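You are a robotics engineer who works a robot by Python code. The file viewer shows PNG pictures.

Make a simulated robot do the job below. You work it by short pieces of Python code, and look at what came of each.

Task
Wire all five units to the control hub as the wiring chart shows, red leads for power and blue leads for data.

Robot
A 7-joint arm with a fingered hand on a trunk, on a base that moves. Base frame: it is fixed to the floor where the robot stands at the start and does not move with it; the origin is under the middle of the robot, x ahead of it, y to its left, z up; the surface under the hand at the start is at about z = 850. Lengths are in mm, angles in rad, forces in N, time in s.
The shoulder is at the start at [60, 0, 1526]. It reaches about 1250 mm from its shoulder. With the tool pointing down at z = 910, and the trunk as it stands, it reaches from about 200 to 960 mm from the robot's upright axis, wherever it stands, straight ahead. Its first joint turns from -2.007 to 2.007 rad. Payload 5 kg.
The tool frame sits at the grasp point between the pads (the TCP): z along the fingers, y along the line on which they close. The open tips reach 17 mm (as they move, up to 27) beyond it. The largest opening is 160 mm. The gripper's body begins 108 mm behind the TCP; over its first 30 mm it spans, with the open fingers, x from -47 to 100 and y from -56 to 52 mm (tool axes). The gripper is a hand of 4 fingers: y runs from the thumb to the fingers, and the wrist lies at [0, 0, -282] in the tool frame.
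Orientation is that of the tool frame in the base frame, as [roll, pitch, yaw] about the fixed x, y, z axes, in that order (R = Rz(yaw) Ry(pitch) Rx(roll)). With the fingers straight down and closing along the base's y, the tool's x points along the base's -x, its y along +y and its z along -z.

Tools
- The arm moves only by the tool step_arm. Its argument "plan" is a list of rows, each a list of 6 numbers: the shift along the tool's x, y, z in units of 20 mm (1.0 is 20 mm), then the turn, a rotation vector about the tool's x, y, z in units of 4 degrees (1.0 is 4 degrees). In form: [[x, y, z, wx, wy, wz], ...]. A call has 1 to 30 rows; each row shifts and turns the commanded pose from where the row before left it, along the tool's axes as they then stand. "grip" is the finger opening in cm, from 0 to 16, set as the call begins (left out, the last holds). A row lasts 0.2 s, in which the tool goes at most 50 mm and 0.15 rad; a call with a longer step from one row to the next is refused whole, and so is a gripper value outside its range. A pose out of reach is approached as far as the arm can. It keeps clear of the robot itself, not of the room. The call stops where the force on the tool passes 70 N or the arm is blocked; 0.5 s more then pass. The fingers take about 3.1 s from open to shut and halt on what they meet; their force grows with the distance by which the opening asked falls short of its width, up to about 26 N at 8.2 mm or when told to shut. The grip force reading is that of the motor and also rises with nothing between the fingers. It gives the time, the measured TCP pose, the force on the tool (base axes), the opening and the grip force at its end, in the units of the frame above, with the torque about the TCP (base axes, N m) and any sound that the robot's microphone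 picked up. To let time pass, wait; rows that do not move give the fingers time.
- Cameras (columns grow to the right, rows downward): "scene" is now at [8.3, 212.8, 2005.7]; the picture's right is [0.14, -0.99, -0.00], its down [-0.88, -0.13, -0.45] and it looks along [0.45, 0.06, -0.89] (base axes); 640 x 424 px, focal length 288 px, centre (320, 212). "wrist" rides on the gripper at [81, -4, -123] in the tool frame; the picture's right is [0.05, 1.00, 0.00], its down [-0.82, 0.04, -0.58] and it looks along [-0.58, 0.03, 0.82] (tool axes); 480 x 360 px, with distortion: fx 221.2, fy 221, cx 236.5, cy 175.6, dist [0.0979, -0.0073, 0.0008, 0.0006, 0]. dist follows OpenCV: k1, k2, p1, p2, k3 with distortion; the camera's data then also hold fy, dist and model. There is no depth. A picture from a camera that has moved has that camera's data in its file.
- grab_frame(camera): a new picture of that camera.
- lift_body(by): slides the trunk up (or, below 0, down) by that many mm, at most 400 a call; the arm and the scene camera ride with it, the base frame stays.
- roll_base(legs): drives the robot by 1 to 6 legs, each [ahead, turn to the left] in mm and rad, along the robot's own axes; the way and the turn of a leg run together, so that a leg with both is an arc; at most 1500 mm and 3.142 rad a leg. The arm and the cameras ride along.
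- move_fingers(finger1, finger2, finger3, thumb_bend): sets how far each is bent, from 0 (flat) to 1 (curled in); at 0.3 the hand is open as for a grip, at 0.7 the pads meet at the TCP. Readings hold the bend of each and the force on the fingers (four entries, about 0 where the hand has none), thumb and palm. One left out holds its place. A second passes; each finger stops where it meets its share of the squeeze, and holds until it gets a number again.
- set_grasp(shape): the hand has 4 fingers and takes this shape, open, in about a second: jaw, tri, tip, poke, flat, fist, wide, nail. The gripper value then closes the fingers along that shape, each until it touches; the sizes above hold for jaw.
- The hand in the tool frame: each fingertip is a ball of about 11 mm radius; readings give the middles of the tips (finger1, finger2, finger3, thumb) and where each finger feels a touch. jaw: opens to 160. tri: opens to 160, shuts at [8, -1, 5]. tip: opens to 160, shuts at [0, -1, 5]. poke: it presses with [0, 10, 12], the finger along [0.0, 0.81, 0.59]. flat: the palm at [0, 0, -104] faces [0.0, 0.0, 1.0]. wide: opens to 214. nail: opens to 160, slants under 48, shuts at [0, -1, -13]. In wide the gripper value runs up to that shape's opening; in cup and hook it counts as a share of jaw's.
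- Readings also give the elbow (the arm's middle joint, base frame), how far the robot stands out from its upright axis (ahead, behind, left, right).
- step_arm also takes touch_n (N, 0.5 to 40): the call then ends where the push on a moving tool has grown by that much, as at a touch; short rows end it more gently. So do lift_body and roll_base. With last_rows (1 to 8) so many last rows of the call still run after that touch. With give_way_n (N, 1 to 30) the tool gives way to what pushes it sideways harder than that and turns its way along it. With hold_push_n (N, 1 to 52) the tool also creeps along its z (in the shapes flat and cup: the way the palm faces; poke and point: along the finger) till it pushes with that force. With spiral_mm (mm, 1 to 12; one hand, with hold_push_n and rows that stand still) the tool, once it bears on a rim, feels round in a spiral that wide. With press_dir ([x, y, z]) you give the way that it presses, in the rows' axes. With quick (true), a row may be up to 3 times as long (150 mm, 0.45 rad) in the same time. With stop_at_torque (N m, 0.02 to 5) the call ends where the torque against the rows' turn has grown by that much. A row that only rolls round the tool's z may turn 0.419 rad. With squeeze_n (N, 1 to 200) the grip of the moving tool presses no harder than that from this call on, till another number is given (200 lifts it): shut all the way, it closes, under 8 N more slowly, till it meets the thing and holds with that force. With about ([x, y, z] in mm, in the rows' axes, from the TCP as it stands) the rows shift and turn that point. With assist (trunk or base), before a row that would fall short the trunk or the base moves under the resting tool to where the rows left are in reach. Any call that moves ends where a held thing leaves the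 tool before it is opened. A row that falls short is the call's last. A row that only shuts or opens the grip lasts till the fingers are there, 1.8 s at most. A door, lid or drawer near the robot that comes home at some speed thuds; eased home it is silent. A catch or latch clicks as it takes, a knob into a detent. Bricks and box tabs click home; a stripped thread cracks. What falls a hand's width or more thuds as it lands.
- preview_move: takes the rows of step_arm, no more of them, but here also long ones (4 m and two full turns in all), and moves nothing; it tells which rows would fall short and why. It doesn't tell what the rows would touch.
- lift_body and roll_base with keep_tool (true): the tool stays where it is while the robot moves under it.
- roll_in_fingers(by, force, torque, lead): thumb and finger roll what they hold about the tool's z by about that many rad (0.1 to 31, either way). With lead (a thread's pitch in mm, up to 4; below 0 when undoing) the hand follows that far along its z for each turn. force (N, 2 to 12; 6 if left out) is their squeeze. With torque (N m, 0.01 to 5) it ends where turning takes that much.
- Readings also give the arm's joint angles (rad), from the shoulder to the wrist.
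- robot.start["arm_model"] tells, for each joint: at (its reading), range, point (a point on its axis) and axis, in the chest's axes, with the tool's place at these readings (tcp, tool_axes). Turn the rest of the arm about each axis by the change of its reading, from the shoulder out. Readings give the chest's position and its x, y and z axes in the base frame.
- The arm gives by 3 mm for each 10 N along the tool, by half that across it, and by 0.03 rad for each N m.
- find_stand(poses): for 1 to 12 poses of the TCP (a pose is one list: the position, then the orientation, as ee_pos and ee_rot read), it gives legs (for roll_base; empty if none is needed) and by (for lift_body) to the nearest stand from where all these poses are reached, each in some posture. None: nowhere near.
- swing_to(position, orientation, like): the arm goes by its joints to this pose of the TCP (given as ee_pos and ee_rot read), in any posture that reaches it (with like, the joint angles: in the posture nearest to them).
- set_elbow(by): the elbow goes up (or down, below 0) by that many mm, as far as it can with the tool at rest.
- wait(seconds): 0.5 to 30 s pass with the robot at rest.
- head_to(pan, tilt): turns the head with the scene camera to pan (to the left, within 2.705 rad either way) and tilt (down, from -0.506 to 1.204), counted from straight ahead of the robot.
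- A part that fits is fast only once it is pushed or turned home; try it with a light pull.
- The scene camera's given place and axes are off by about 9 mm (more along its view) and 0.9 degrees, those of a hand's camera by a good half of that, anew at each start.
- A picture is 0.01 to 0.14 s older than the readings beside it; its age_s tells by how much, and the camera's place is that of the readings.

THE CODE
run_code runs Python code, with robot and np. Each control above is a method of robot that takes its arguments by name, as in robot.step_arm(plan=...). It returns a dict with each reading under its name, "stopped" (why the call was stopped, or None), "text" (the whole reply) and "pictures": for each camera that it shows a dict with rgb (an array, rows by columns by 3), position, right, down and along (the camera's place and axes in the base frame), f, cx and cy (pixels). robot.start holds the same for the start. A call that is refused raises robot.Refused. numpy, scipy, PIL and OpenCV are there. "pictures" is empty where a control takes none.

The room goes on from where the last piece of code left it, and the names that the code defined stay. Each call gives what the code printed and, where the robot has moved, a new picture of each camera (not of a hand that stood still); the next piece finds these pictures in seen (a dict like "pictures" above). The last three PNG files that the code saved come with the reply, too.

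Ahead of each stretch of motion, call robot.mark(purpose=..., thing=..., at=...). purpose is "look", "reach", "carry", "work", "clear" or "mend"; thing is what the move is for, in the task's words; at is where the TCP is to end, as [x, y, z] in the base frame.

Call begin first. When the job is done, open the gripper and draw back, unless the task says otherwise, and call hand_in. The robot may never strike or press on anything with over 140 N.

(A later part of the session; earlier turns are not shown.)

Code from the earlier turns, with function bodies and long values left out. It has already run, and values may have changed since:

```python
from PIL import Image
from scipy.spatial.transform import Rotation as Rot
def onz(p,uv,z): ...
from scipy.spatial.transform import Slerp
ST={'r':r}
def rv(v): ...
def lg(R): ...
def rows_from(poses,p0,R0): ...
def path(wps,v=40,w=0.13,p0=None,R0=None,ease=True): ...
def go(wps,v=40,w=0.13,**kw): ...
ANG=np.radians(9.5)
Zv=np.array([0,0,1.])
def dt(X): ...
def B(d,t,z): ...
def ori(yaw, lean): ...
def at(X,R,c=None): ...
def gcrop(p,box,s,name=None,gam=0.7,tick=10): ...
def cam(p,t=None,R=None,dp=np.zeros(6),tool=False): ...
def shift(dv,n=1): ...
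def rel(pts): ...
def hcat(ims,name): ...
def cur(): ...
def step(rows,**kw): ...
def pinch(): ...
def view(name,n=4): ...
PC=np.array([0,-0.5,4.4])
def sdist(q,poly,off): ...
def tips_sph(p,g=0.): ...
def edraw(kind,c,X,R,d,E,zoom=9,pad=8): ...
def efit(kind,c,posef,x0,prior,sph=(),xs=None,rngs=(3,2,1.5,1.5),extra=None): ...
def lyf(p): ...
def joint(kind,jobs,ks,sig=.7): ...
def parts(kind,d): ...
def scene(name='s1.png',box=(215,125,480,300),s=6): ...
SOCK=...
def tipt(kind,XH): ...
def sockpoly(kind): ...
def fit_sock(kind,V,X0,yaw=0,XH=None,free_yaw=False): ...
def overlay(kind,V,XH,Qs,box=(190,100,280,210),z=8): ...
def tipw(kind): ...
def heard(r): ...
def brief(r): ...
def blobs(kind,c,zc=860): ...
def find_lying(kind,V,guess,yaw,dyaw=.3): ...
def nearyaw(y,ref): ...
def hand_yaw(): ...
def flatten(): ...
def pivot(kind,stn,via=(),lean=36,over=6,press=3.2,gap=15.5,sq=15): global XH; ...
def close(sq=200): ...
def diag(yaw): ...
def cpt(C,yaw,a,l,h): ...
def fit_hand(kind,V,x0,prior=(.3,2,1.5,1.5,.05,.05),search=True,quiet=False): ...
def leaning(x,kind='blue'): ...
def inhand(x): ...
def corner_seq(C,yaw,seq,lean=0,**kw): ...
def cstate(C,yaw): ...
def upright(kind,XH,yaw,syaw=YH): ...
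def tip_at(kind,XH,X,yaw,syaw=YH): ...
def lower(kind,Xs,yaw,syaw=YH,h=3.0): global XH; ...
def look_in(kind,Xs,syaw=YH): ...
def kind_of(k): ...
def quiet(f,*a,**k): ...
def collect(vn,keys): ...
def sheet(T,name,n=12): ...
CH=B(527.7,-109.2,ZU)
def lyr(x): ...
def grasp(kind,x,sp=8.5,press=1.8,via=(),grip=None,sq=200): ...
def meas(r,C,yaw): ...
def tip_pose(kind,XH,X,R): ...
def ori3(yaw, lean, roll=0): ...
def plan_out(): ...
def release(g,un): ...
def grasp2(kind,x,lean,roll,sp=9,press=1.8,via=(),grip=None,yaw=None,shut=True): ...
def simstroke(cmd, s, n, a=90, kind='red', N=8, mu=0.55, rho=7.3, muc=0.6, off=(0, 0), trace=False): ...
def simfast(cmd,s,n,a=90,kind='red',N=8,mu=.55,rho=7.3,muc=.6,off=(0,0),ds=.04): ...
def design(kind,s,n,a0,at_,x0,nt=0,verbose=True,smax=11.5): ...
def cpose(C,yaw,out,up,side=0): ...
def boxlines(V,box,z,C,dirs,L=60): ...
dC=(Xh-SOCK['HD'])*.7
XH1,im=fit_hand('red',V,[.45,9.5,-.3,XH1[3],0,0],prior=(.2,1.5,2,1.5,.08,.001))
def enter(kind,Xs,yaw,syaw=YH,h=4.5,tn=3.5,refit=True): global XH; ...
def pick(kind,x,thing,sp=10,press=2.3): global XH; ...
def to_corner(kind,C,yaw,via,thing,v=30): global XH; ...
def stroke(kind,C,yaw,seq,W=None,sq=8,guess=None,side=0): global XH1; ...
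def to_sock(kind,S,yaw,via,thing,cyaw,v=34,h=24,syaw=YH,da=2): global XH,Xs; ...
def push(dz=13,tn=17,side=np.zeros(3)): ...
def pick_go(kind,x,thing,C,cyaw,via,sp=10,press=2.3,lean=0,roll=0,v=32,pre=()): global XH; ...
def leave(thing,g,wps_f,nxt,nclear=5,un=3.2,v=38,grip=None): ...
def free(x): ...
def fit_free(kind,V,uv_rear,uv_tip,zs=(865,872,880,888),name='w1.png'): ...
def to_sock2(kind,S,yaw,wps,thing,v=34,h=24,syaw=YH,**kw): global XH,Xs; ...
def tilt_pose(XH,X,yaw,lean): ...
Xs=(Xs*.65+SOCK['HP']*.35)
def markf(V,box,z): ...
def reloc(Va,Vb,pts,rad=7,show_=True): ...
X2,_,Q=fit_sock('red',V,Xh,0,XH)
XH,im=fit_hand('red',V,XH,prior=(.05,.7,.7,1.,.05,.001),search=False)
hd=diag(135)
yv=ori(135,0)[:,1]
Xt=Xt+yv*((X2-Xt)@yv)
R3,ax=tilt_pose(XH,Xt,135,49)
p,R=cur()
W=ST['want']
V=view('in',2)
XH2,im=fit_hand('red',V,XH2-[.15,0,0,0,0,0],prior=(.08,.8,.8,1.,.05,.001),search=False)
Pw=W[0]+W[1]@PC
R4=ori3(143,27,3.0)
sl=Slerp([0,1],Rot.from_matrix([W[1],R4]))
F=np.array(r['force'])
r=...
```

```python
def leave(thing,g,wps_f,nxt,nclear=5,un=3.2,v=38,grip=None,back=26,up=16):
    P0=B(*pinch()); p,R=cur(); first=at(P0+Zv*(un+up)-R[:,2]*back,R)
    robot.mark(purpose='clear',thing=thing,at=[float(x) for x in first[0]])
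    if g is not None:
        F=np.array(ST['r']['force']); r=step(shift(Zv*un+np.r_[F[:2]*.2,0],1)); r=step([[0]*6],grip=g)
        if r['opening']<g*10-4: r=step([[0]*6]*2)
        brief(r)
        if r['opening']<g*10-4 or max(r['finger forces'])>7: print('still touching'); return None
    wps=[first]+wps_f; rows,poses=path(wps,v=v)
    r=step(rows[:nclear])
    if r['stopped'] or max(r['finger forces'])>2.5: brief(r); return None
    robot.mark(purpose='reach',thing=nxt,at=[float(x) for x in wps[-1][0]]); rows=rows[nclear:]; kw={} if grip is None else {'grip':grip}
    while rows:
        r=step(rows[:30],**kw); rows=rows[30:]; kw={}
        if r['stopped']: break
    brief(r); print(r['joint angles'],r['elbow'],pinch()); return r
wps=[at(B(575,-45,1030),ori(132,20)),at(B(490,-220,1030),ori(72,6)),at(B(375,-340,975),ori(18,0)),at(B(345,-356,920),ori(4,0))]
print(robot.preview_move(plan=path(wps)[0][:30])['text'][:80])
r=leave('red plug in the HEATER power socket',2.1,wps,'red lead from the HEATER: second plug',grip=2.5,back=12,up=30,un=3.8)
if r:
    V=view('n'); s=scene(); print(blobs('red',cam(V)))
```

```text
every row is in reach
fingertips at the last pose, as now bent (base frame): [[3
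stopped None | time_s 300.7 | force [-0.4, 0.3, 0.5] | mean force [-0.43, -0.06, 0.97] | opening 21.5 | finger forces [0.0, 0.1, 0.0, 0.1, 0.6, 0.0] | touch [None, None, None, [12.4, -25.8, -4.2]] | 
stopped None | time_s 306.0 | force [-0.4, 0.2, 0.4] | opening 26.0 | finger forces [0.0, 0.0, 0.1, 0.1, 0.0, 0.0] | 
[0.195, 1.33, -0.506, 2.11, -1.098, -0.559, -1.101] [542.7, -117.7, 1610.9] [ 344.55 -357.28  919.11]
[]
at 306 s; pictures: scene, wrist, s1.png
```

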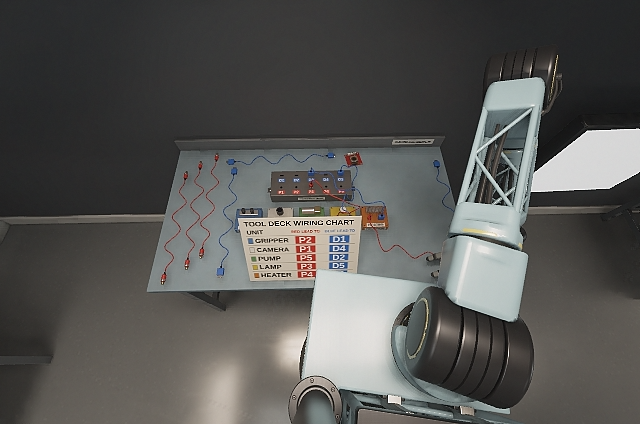

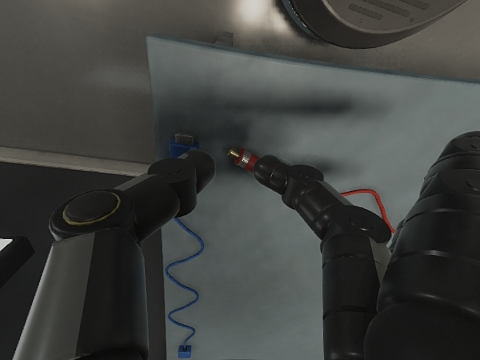

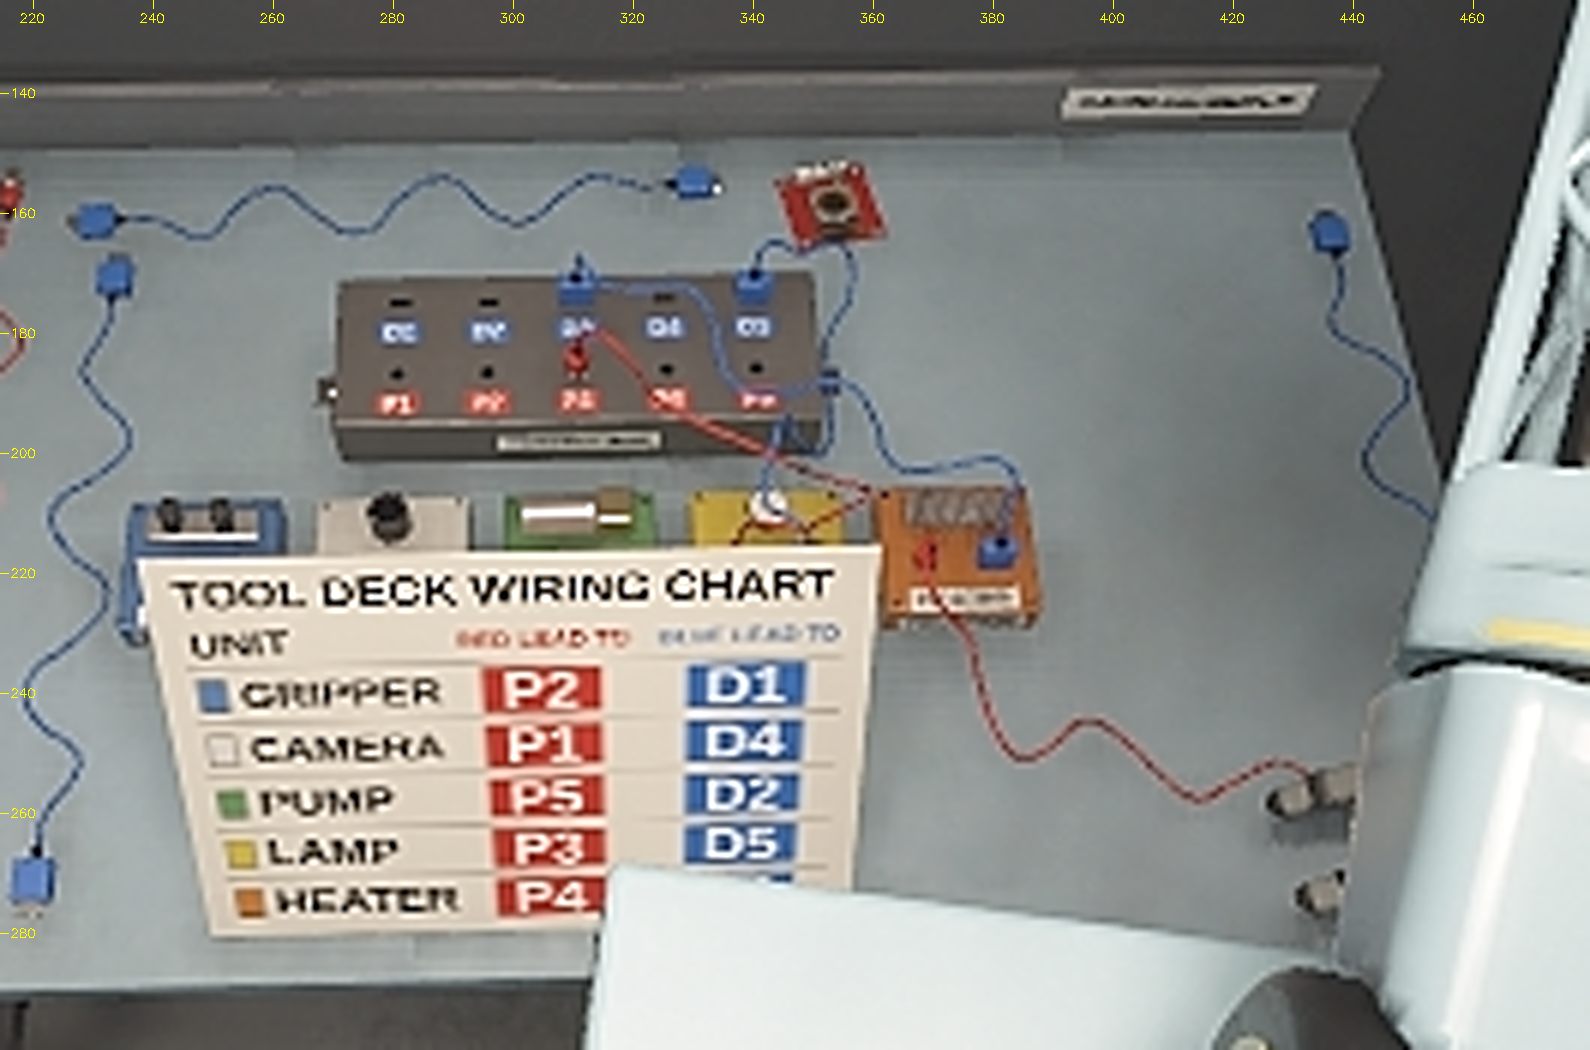

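```python
c=cam(V); Xa=dt(onz(c,np.array([230.5,151.]),858.2)); Xb=dt(onz(c,np.array([245,159.5]),858.2)); h=np.arctan2(*(Xa-Xb)[1::-1]); print(Xa,Xb,np.degrees(h)%360)
x0=[Xb[0]-22.3*np.cos(h),Xb[1]-22.3*np.sin(h),h%(2*np.pi),0]
x,sd,m,im=efit('red',c,lambda x:(B(x[0],x[1],858.2+x[3]),rv(Zv*(ANG+x[2]))),x0,[4,4,.2,.5],tips_sph(V,1),rngs=(3,2,1.5)); print(x,np.degrees(x[2]),m); Image.fromarray(im).save('w1.png')
print('table corner',dt(onz(c,np.array([146.,36]),850)))
```

```text
[ 364.29 -358.33  858.2 ] [ 371.84 -343.03  858.2 ] 243.7533902308309
[ 380.58 -323.12    4.28   -0.  ] 245.43294872104534 0.23576028433845975
table corner [ 283.73 -429.62  850.  ]
at 306 s; pictures: w1.png
```

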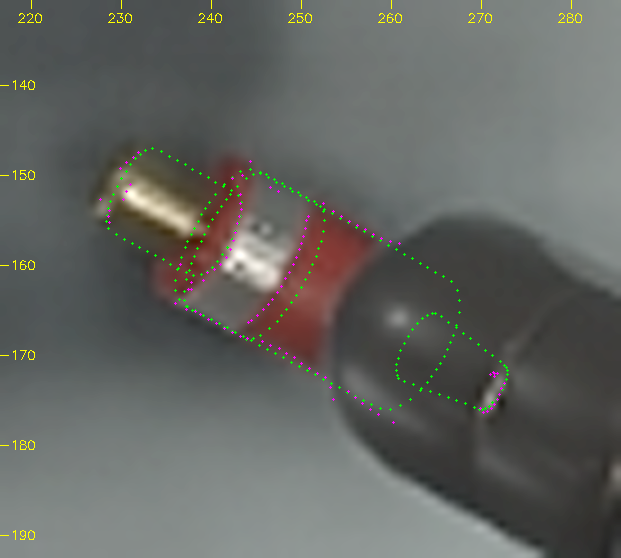

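```python
def cpose2(C,yaw,out,up,L,side=0):
    R=ori(yaw,L); return at(C+R[:,0]*out-R[:,2]*up+R[:,1]*side,R,np.array([0,XH[3],4.4]))
SEQ={'red':([(1,15,1),(3,11.8,.9),(5.4,9.4,.75),(7.8,7.2,.6),(10,5.2,.45)],[(10.3,3,.3),(10,.7,.15),(9.3,-1.6,0),(8.5,-3.8,0)]),
     'blue':([(1.8,15,1),(2.8,11.5,.9),(5,8.8,.75),(8,6.5,.6),(10.3,4.2,.45),(11.2,1.1,.3)],[(10.7,-1.6,.15),(9.8,-4,0),(8.6,-5.8,0),(7.5,-6.8,0)])}
def pick2(kind,x,thing,sp=10,press=2.3,lean=0,roll=0,pre=()):
    global XH
    yaw=np.degrees(x[2])+180; R=ori3(yaw,lean,roll); P=B(x[0]+sp*np.cos(x[2]),x[1]+sp*np.sin(x[2]),0); c=np.array([0,-0.8,4.4])
    wp=list(pre)+([at(P+[0,0,890],R,c)] if pinch()[2]>899 else [])+[at(P+[0,0,871],R,c)]
    t=robot.preview_move(plan=path(wp+[at(P+[0,0,860],R,c)],v=25)[0])['text']
    if not t.startswith('every row'): print(t); return None
    robot.mark(purpose='reach',thing=thing,at=[float(v) for v in at(P+[0,0,863],R,c)[0]])
    r=go(wp,v=25); print('at',pinch(),r['force'])
    if r['stopped'] or np.linalg.norm(r['force'])>3.5: brief(r); return None
    V=view('g0',3); x2,im0=find_lying(kind,V,x[:2]+12*np.array([np.cos(x[2]),np.sin(x[2])]),np.degrees(x[2]))
    P2=B(x2[0]+sp*np.cos(x2[2]),x2[1]+sp*np.sin(x2[2]),0); p,Rc=cur(); dP=P2-(p+Rc@c); dP[2]=0; print('corr',dt(dP)); Image.fromarray(im0).save('w0.png')
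    if np.linalg.norm(dP)>4.5 or abs(x2[2]-x[2])>.13 or abs(x2[3])>1.2: return None
    R2=ori3(np.degrees(x2[2])+180,lean,roll); z=pinch()[2]
    r=step(rows_from([at(P2+Zv*(z-k),R2,c) for k in(2.5,6,9,12)],p,Rc),touch_n=3); print('bench at',pinch(),r.get('touch'),r['stopped'] is not None)
    r=step(shift((0,0,-press),1)); r=close(200)
    V=view('g',1); ct=cam(V,tool=True)
    XH,sd,m,im=efit(kind,ct,inhand,np.array([np.radians(90+lean),sp-1,5.5 if kind=='red' else 6.3,-1,0,0]),(.03,2,1.,1.5,.08,.001 if kind=='red' else .05),tips_sph(V,1),rngs=(2.5,1.5)); print('held',np.degrees(XH[0]),XH[1:4],np.degrees(XH[4:]))
    D=r['fingertips'][1][1]-r['fingertips'][3][1]
    if D<(28 if kind=='red' else 38): print('weak hold',r['fingertips']); return None
    return r
def carry_stroke(kind,C,yaw,via,thing,L=15,v=30):
    global XH1,CST
    P0=B(*pinch()); R0=cur()[1]
    wps=[at(P0+Zv*22,R0)]+list(via)+[cpose2(C,yaw,4,48,L),cpose2(C,yaw,1.2,19,L)]
    robot.mark(purpose='carry',thing=thing+', to the corner where it is swivelled tip-down',at=[float(v) for v in wps[-1][0]])
    r=go(wps,v=v); D=r['fingertips'][1][1]-r['fingertips'][3][1]; V=view('c0',1)
    if r['stopped'] or not r.get('touch') or D<(28.5 if kind=='red' else 38) or r['fingertips'][0][1]>105 or np.linalg.norm(r['force'])>4: brief(r); print(r['fingertips']); return None
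    robot.mark(purpose='work',thing=thing+' (swivel it tip-down in the pinch)',at=[float(v) for v in cpose2(C,yaw,8.5,-4,0)[0]])
    r=step(rows_from([cpose2(C,yaw,a,b,k*L) for a,b,k in SEQ[kind][0]],*cur()),squeeze_n=8); CST=dict(W=ST['want'],C=C,yaw=yaw,L=L,kind=kind,y=XH[3]); brief(r); print(r['fingertips'][1],r['fingertips'][3],r['joint angles'])
    V1=view('c1',3); XH1,im=fit_hand(kind,V1,[1.0 if kind=='red' else .87,XH[1],2.8,XH[3],0,0],prior=(.2,1.5,1.5,1.5,.1,.001 if kind=='red' else .06))
    hcat([gcrop(V,(195,105,285,215),6),im,gcrop(V1,(195,105,285,215),6)],'w1.png'); return r
def finish(dout=0,side=0,dup=0):
    global XH1
    kind=CST['kind']; r=step(rows_from([cpose2(CST['C'],CST['yaw'],a+dout*min(1,(i+1)/3),b+dup*(i+1)/4,k*CST['L'],side) for i,(a,b,k) in enumerate(SEQ[kind][1])],*CST['W'])); brief(r); meas(r,CST['C'],CST['yaw']); print(r['fingertips'][1],r['fingertips'][3])
    V1=view('c2',3); XH1,im=fit_hand(kind,V1,[.42 if kind=='red' else .22,XH1[1]-(1 if kind=='red' else 0),1.5 if kind=='red' else -1,XH1[3],XH1[4],0],prior=(.2,1.5,1.5,1.5,.08,.001 if kind=='red' else .06))
    hcat([im,gcrop(V1,(195,105,285,215),7)],'w1.png'); return r
x=np.array([x[0]+2*np.cos(x[2]),x[1]+2*np.sin(x[2]),x[2],0]); C1=CH+dC*.7
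r=pick2('red',x,'red lead from the HEATER: second plug',sp=10.5)
if r: r=carry_stroke('red',C1,67,[at(B(450,-215,935),ori(66,8))],'red plug')
```

```text
at [ 376.17 -335.67  871.22] [0.4, 0.3, 0.3]
lying red rear d=379.5 t=-324.5 heading 245.8 dz 0.2 rms 0.09 res 0.19
corr [-1.29  1.71  0.  ]
bench at [ 375.83 -333.86  864.15] [None, None, None, [-3.4, -27.0, 18.6]] True
stopped None | time_s 311.8 | force [1.6, -0.4, 4.2] | mean force [1.63, -0.43, 4.85] | opening 13.2 | finger forces [0.0, 21.4, 0.0, 0.0, 23.8, 0.0] | touch [None, [0.6, 5.4, 6.2], None, [-1.1, -12.1, 9.3]] | 
held 89.6292845214438 [ 9.81  4.86 -2.31] [0.28 0.  ]
stopped None | time_s 316.2 | force [0.2, -0.8, 2.5] | opening 11.3 | finger forces [0.0, 5.1, 0.0, 0.0, 5.3, 0.1] | touch [None, [-0.3, 6.3, 5.1], None, [-0.7, -9.8, 4.8]] | 
[0.1, 10.8, 5.9] [0.2, -17.0, 2.8] [-0.309, 1.358, -0.443, 2.014, -1.152, -0.6, -1.592]
in hand a=60.5 s=8.8 n=3.4 y=-1.8 yaw=1.9 roll=0.0 (sd a 0.7, res 0.14)
at 317 s; pictures: scene, wrist, w0.png, w1.png
```

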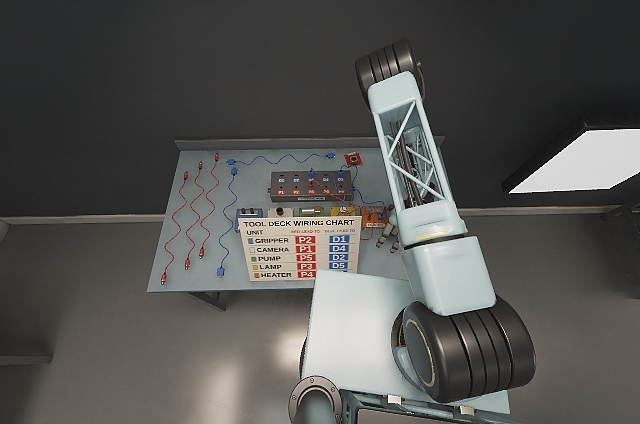

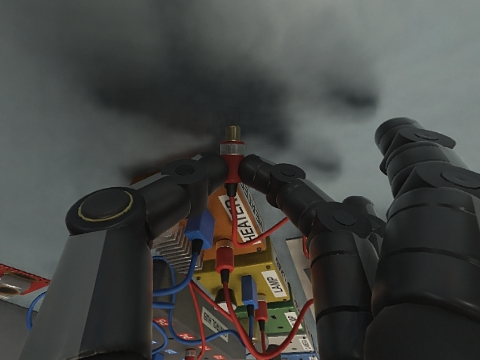

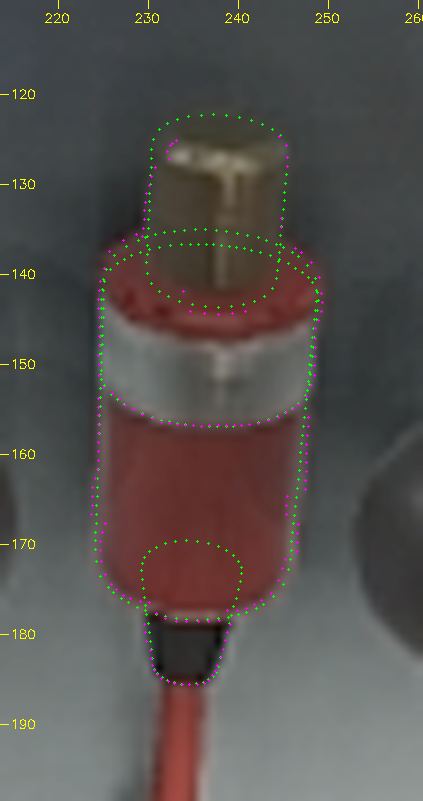

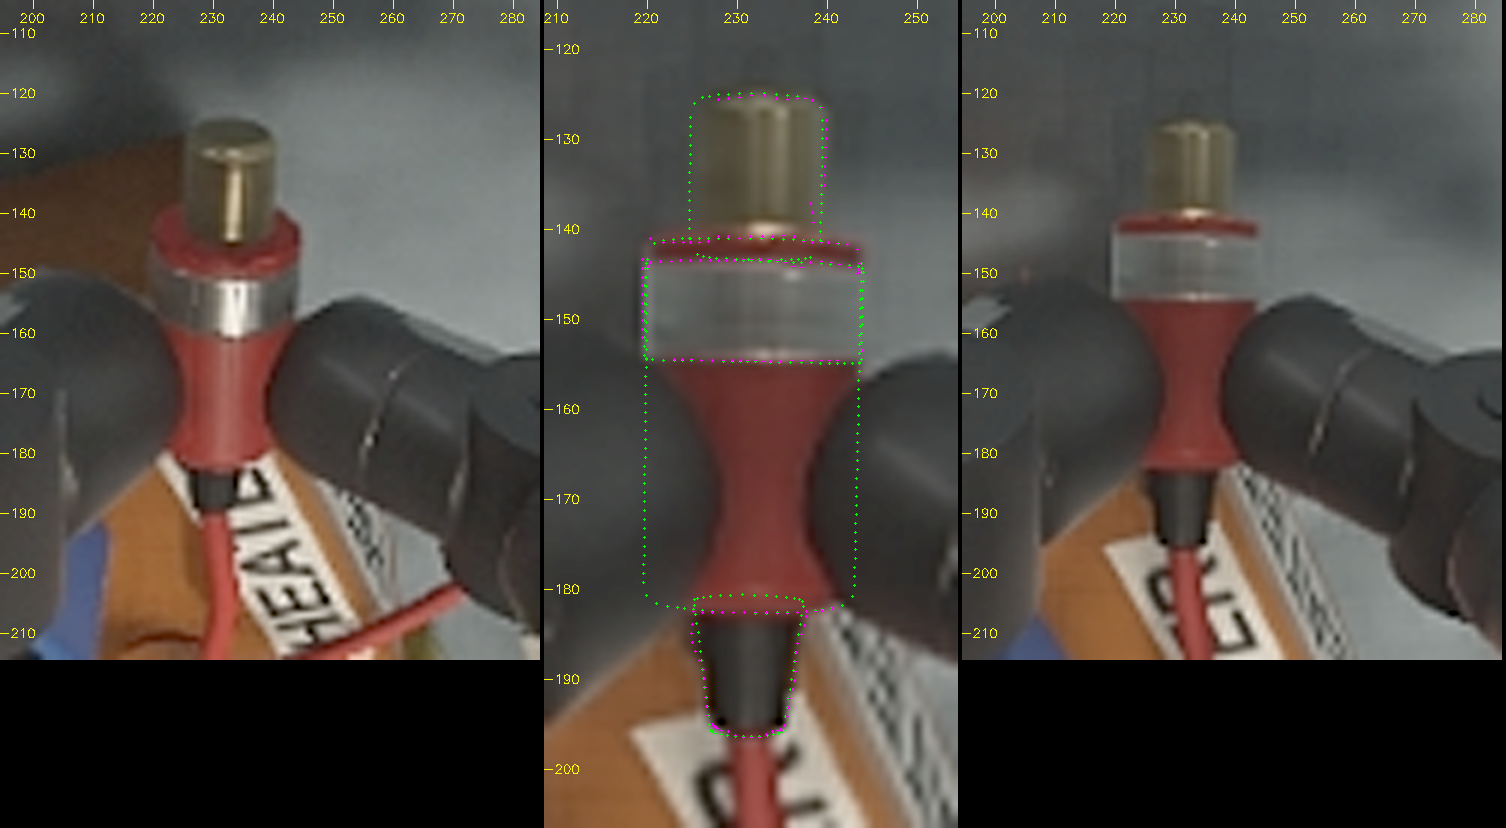

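```python
r=finish(dout=-.9)
```

```text
stopped None | time_s 319.7 | force [-0.9, -7.0, 3.2] | opening 8.1 | finger forces [0.0, 7.9, 0.0, 0.1, 9.5, 0.0] | touch [None, [-0.8, 5.4, 5.8], None, [-2.7, -9.9, 4.3]] | 
measured P out 11.5 up -2.8 side 0.9
[0.2, 11.7, 6.1] [-0.5, -15.8, 2.6]
in hand a=10.3 s=6.9 n=-0.2 y=-1.7 yaw=4.0 roll=0.0 (sd a 1.0, res 0.17)
at 320 s; pictures: scene, wrist, w1.png
```

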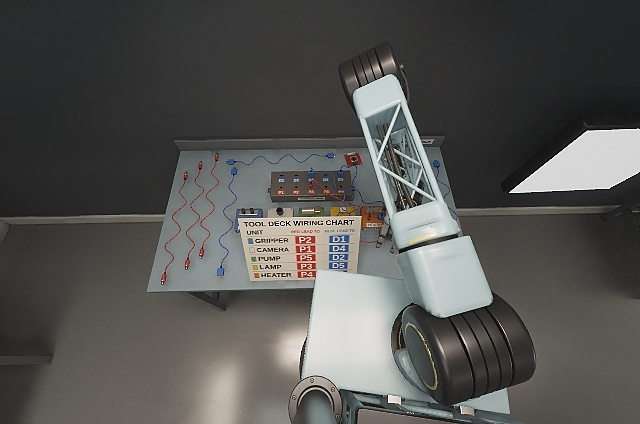

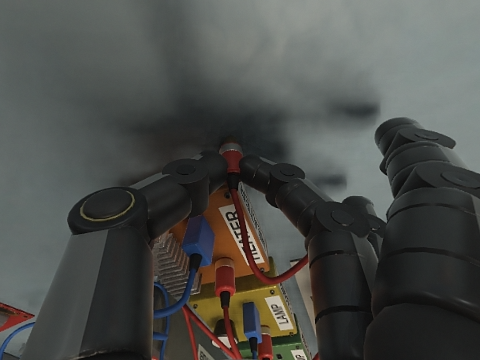

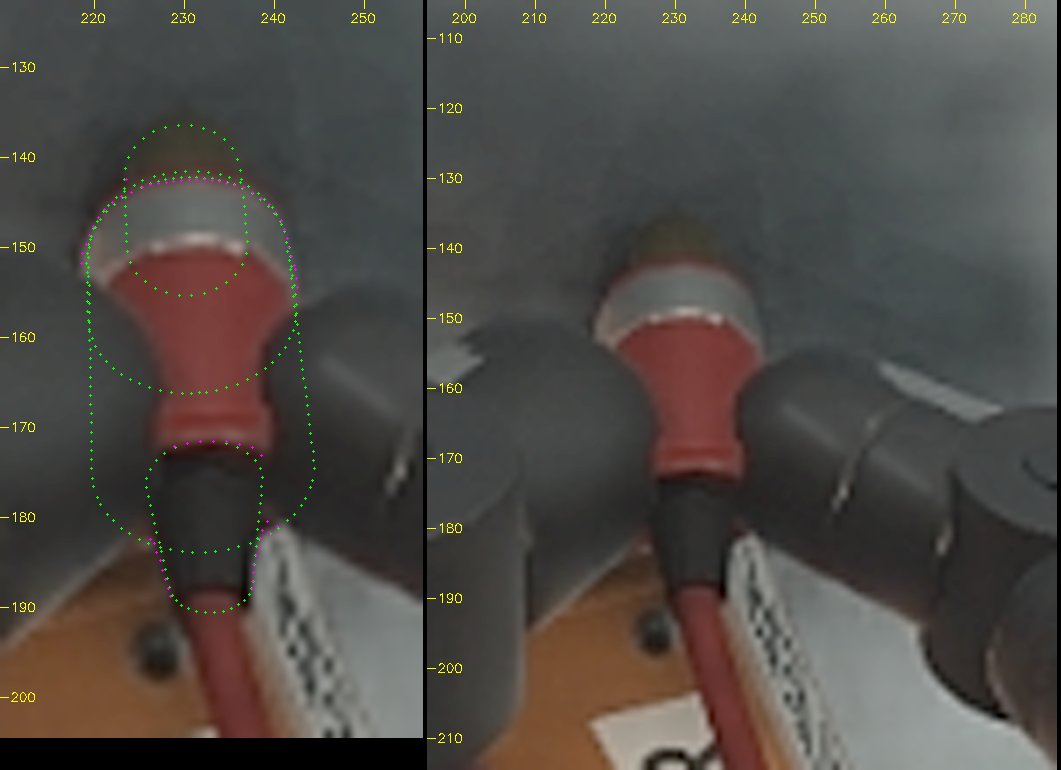

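```python
P0=B(*pinch()); XH1[1]=6.3; XH1[2]=1.3
r=to_sock('red',SOCK['P4'],98,[at(P0+diag(67)*14+Zv*75,ori(70,2)),at(B(595,-85,1070),ori(80,9)),at(B(685,70,1095),ori(92,15)),at(B(716,143,1030),ori(97,18))],'red lead from the HEATER: second plug to hub socket P4',67,da=8,v=36)
```

```text
stopped None | time_s 324.0 | force [0.8, 0.1, -0.5] | opening 5.9 | finger forces [0.1, 11.0, 0.0, 0.0, 10.9, 0.0] | touch [None, [-1.6, 6.2, 6.1], None, [-1.5, -8.4, 3.9]] | 
[[31.0, 92.2, 4.7], [0.2, 11.7, 6.1], [-30.3, 93.3, 4.8], [-0.2, -14.6, 3.4]] [-0.579, 1.3, -0.436, 1.534, -1.937, -0.812, -0.918] [480.7, 251.8, 1618.4]
in hand a=17.6 s=6.8 n=3.4 y=-1.6 yaw=3.5 roll=0.0 (sd a 0.9, res 0.18)
socket [717.49 147.3  910.3 ] off map [-0.91  0.3 ] yaw -0.8 grow -0.25 n 56 score 5.9
at 324 s; pictures: scene, wrist, w1.png
```

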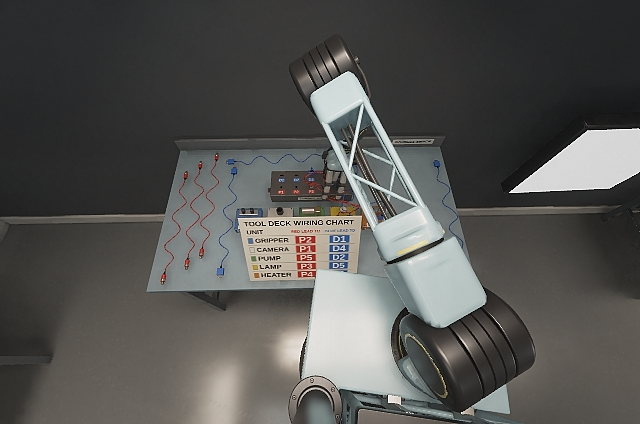

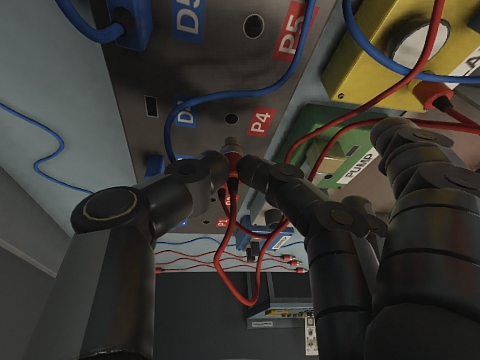

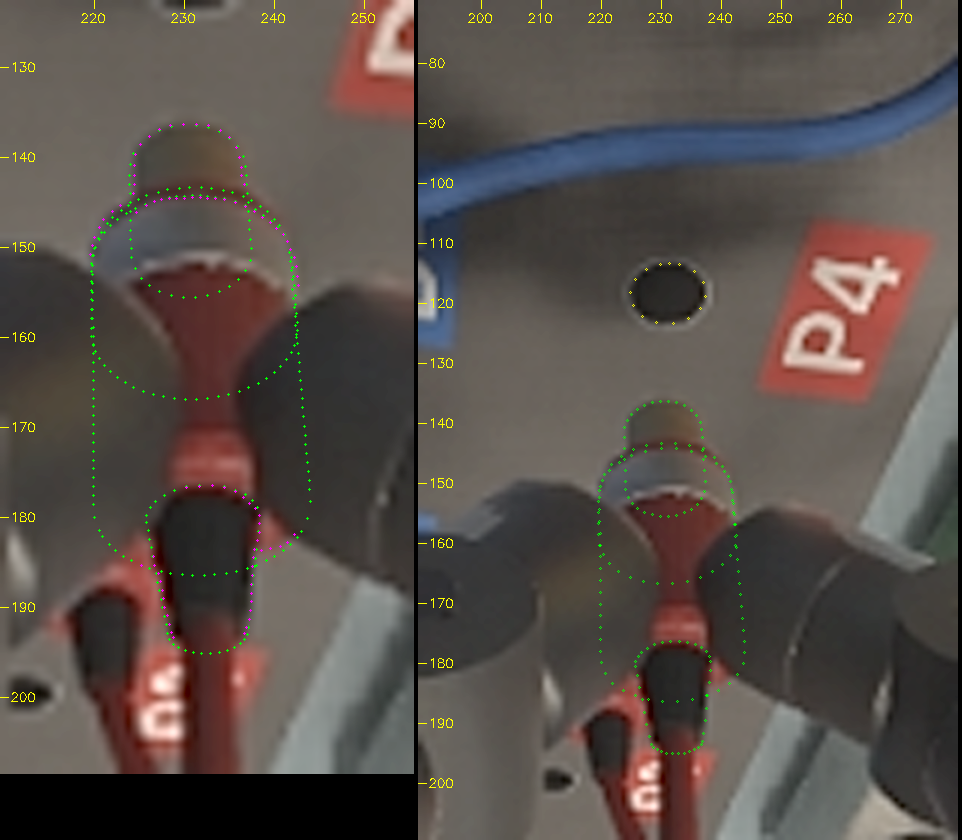

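```python
robot.mark(purpose='work',thing='red plug into hub socket P4',at=[float(v) for v in tip_at('red',XH,Xs-Zv*10,98)[0]])
r,Xs=enter('red',Xs,98,h=6)
```

```text
in hand a=17.6 s=6.7 n=3.6 y=-1.6 yaw=3.7 roll=0.0 (sd a 0.9, res 0.11)
socket [717.93 147.84 910.3 ] off map [0.44 0.53] yaw -0.8 grow -0.13 n 31 score 3.7
correction [ 0.21  0.34 -3.3 ]
stopped stopped in row 4: the force on the tool changed by as much as was asked; the commanded pose now lies on the row's line, as far along as the tool got | time_s 326.6 | force [0.3, 0.0, -2.2] | opening 5.8 | finger forces [0.1, 14.8, 0.0, 0.0, 14.8, 0.0] | touch [None, [-1.1, 6.1, 6.4], None, [-2.6, -9.4, 4.1]] | 
in hand a=20.5 s=6.7 n=3.5 y=-1.5 yaw=3.9 roll=0.0 (sd a 1.2, res 0.13)
tip-socket [ 0.07 -1.52 -1.87]
at 327 s; pictures: scene, wrist, w1.png
```

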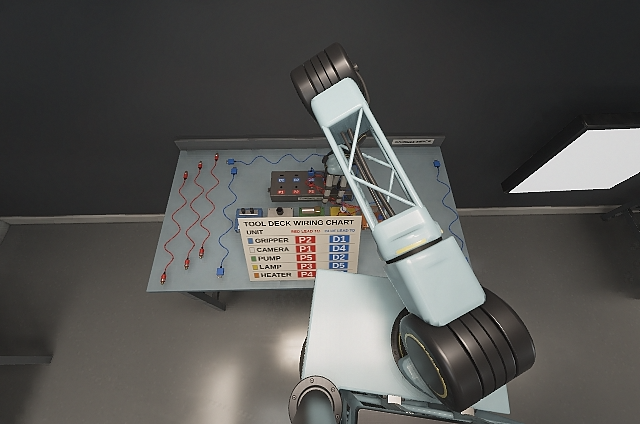

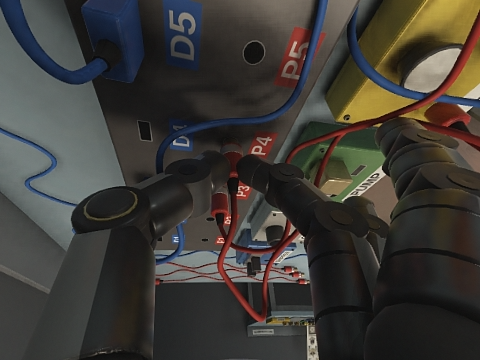

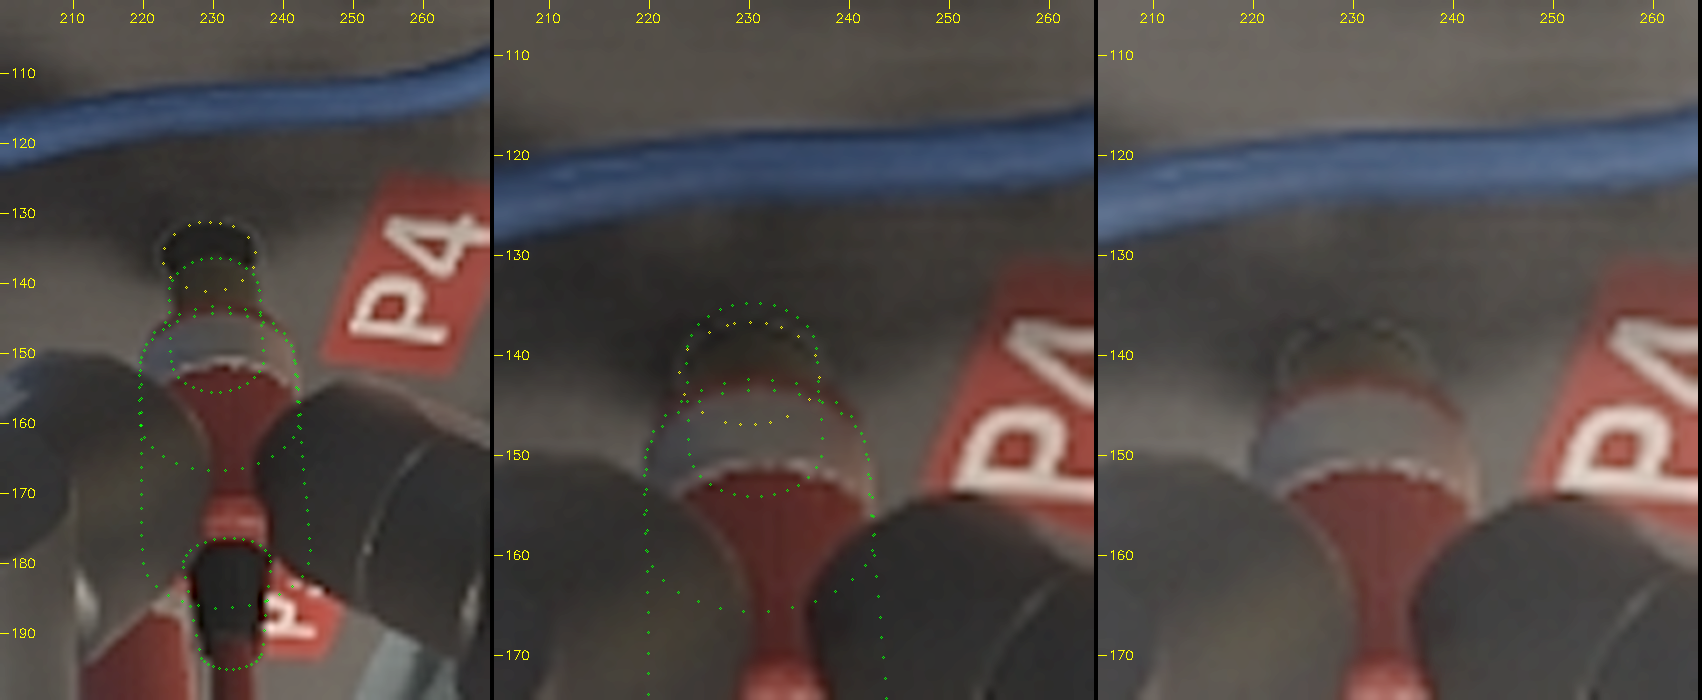

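```python
r=push(13,tn=16)
```

```text
stopped None | time_s 328.1 | force [0.2, -1.6, 9.4] | opening 6.2 | finger forces [0.0, 24.7, 0.1, 0.1, 24.5, 0.0] | touch [None, [-0.8, 6.0, 5.3], None, [-0.9, -7.9, 4.3]] | 
['heard: snap']
at 328 s; pictures: scene, wrist, w1.png
```

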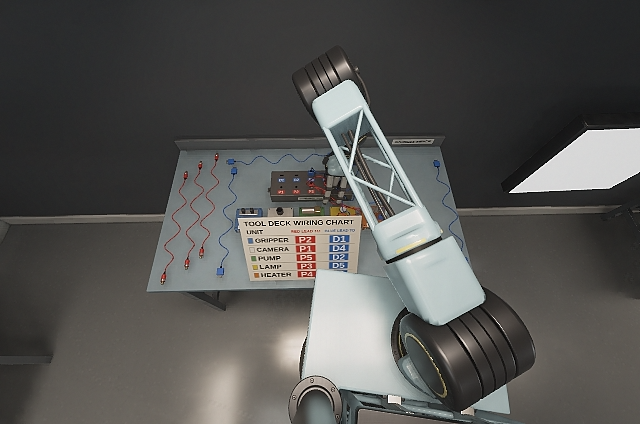

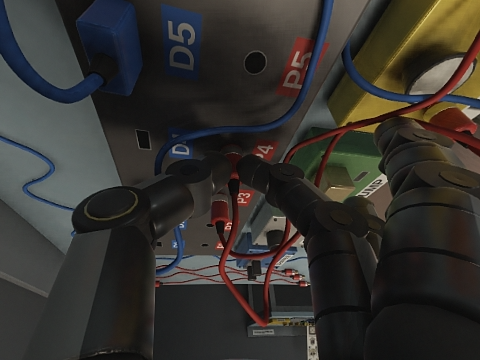

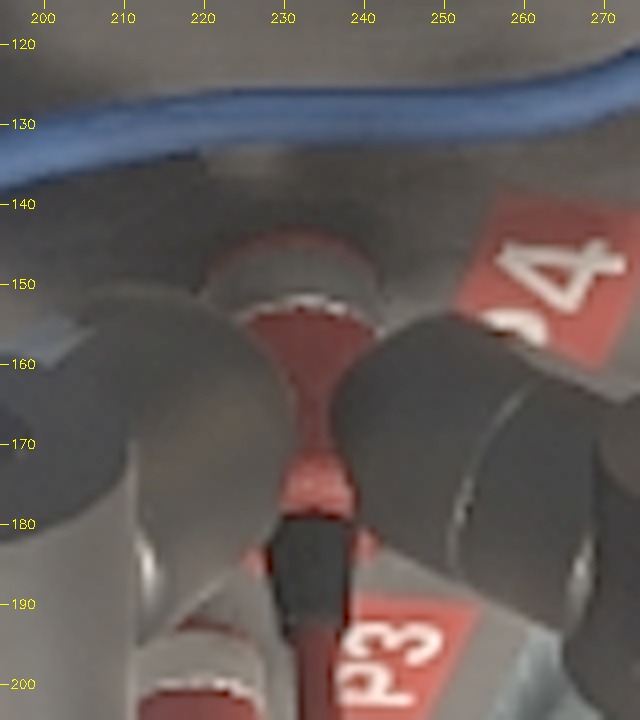

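```python
wps=[at(B(716,120,1075),ori(92,13)),at(B(620,-110,1085),ori(55,5)),at(B(420,-360,985),ori(10,0)),at(B(366,-402,918),ori(0,0))]
print(robot.preview_move(plan=path(wps)[0][:30])['text'][:80])
r=leave('red plug in hub socket P4',2.3,wps,'blue lead for the PUMP: first plug',grip=3.4,back=14,up=28,v=42)
if r:
    V=view('n'); s=scene(); x,im=find_lying('blue',V,np.array([376,-403]),180); Image.fromarray(im).save('w1.png')
```

```text
every row is in reach
fingertips at the last pose, as now bent (base frame): [[3
stopped None | time_s 329.6 | force [-0.4, 0.3, 0.4] | mean force [0.74, -0.59, 1.07] | opening 22.9 | finger forces [0.0, 0.1, 0.1, 0.1, 0.0, 0.1] | 
stopped None | time_s 335.0 | force [-0.1, 0.2, -0.1] | opening 33.6 | finger forces [0.1, 0.0, 0.0, 0.0, 0.0, 0.0] | 
[0.12, 1.401, -0.642, 2.005, -1.276, -0.665, -0.777] [549.5, -84.7, 1573.3] [ 365.8  -401.04  917.16]
lying blue rear d=391.4 t=-403.2 heading 180.3 dz -0.3 rms 0.08 res 0.17
at 335 s; pictures: scene, wrist, s1.png, w1.png
```

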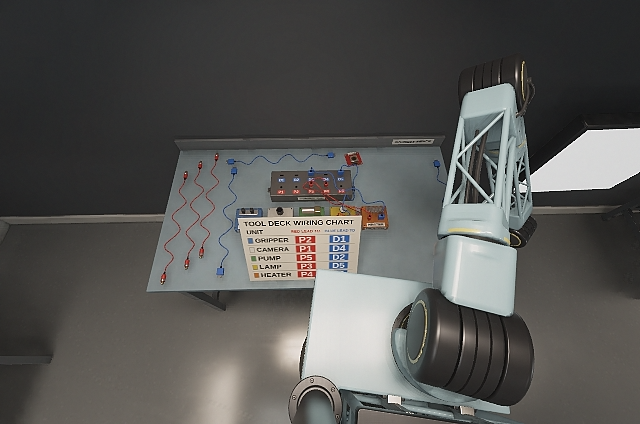

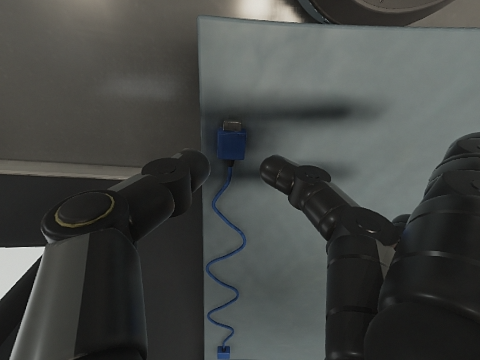

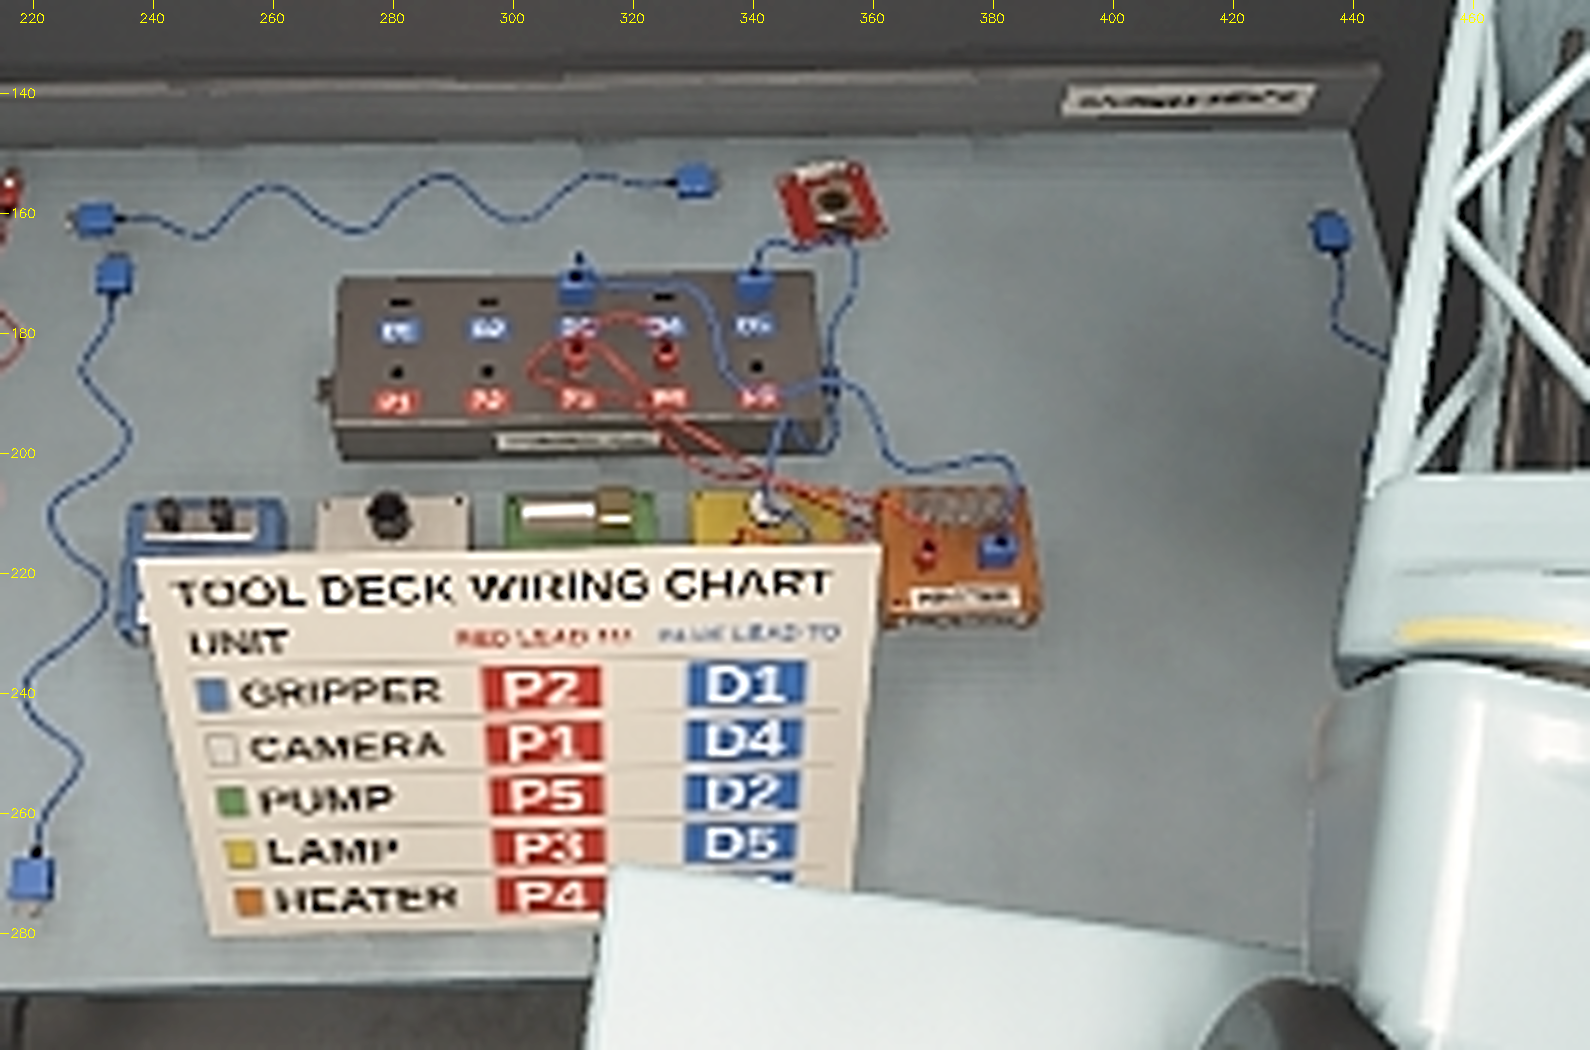

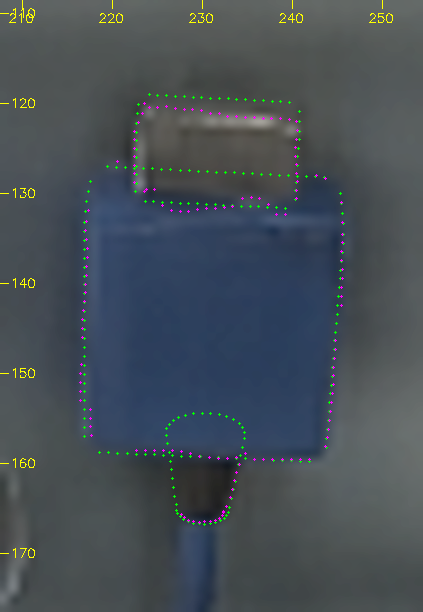

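```python
r=pick2('blue',x,'blue lead for the PUMP: first plug',sp=9.3,press=2.0,roll=-1.2)
if r: r=carry_stroke('blue',C1,24,[at(B(440,-260,930),ori(12,6))],'blue plug',L=14)
```

```text
at [ 380.85 -402.19  870.74] [-0.3, 0.4, -0.1]
lying blue rear d=391.8 t=-402.9 heading 180.7 dz -0.4 rms 0.06 res 0.13
corr [ 1.69 -0.49  0.  ]
bench at [ 382.36 -402.16  864.59] [None, [-1.2, 26.0, 17.9], None, None] True
stopped None | time_s 339.7 | force [0.0, -0.4, 3.2] | mean force [-0.07, 1.33, 5.46] | opening 24.1 | finger forces [0.0, 25.9, 0.0, 0.0, 24.2, 0.0] | touch [None, [0.4, 14.6, 5.2], None, [-0.1, -11.9, 5.0]] | 
held 91.97094925007167 [ 9.41  7.09 -1.56] [ 1.2  -1.11]
stopped None | time_s 344.6 | force [-0.7, -0.2, 0.5] | opening 22.0 | finger forces [0.1, 5.1, 0.0, 0.0, 4.9, 0.0] | touch [None, [-0.2, 13.9, 3.7], None, [0.7, -11.5, 3.6]] | 
[0.4, 19.6, 5.4] [0.1, -18.8, 3.3] [-0.349, 1.354, -0.415, 2.053, -0.958, -0.534, -0.983]
in hand a=55.6 s=7.7 n=0.9 y=1.2 yaw=0.0 roll=-0.5 (sd a 1.3, res 0.20)
at 345 s; pictures: scene, wrist, w0.png, w1.png
```

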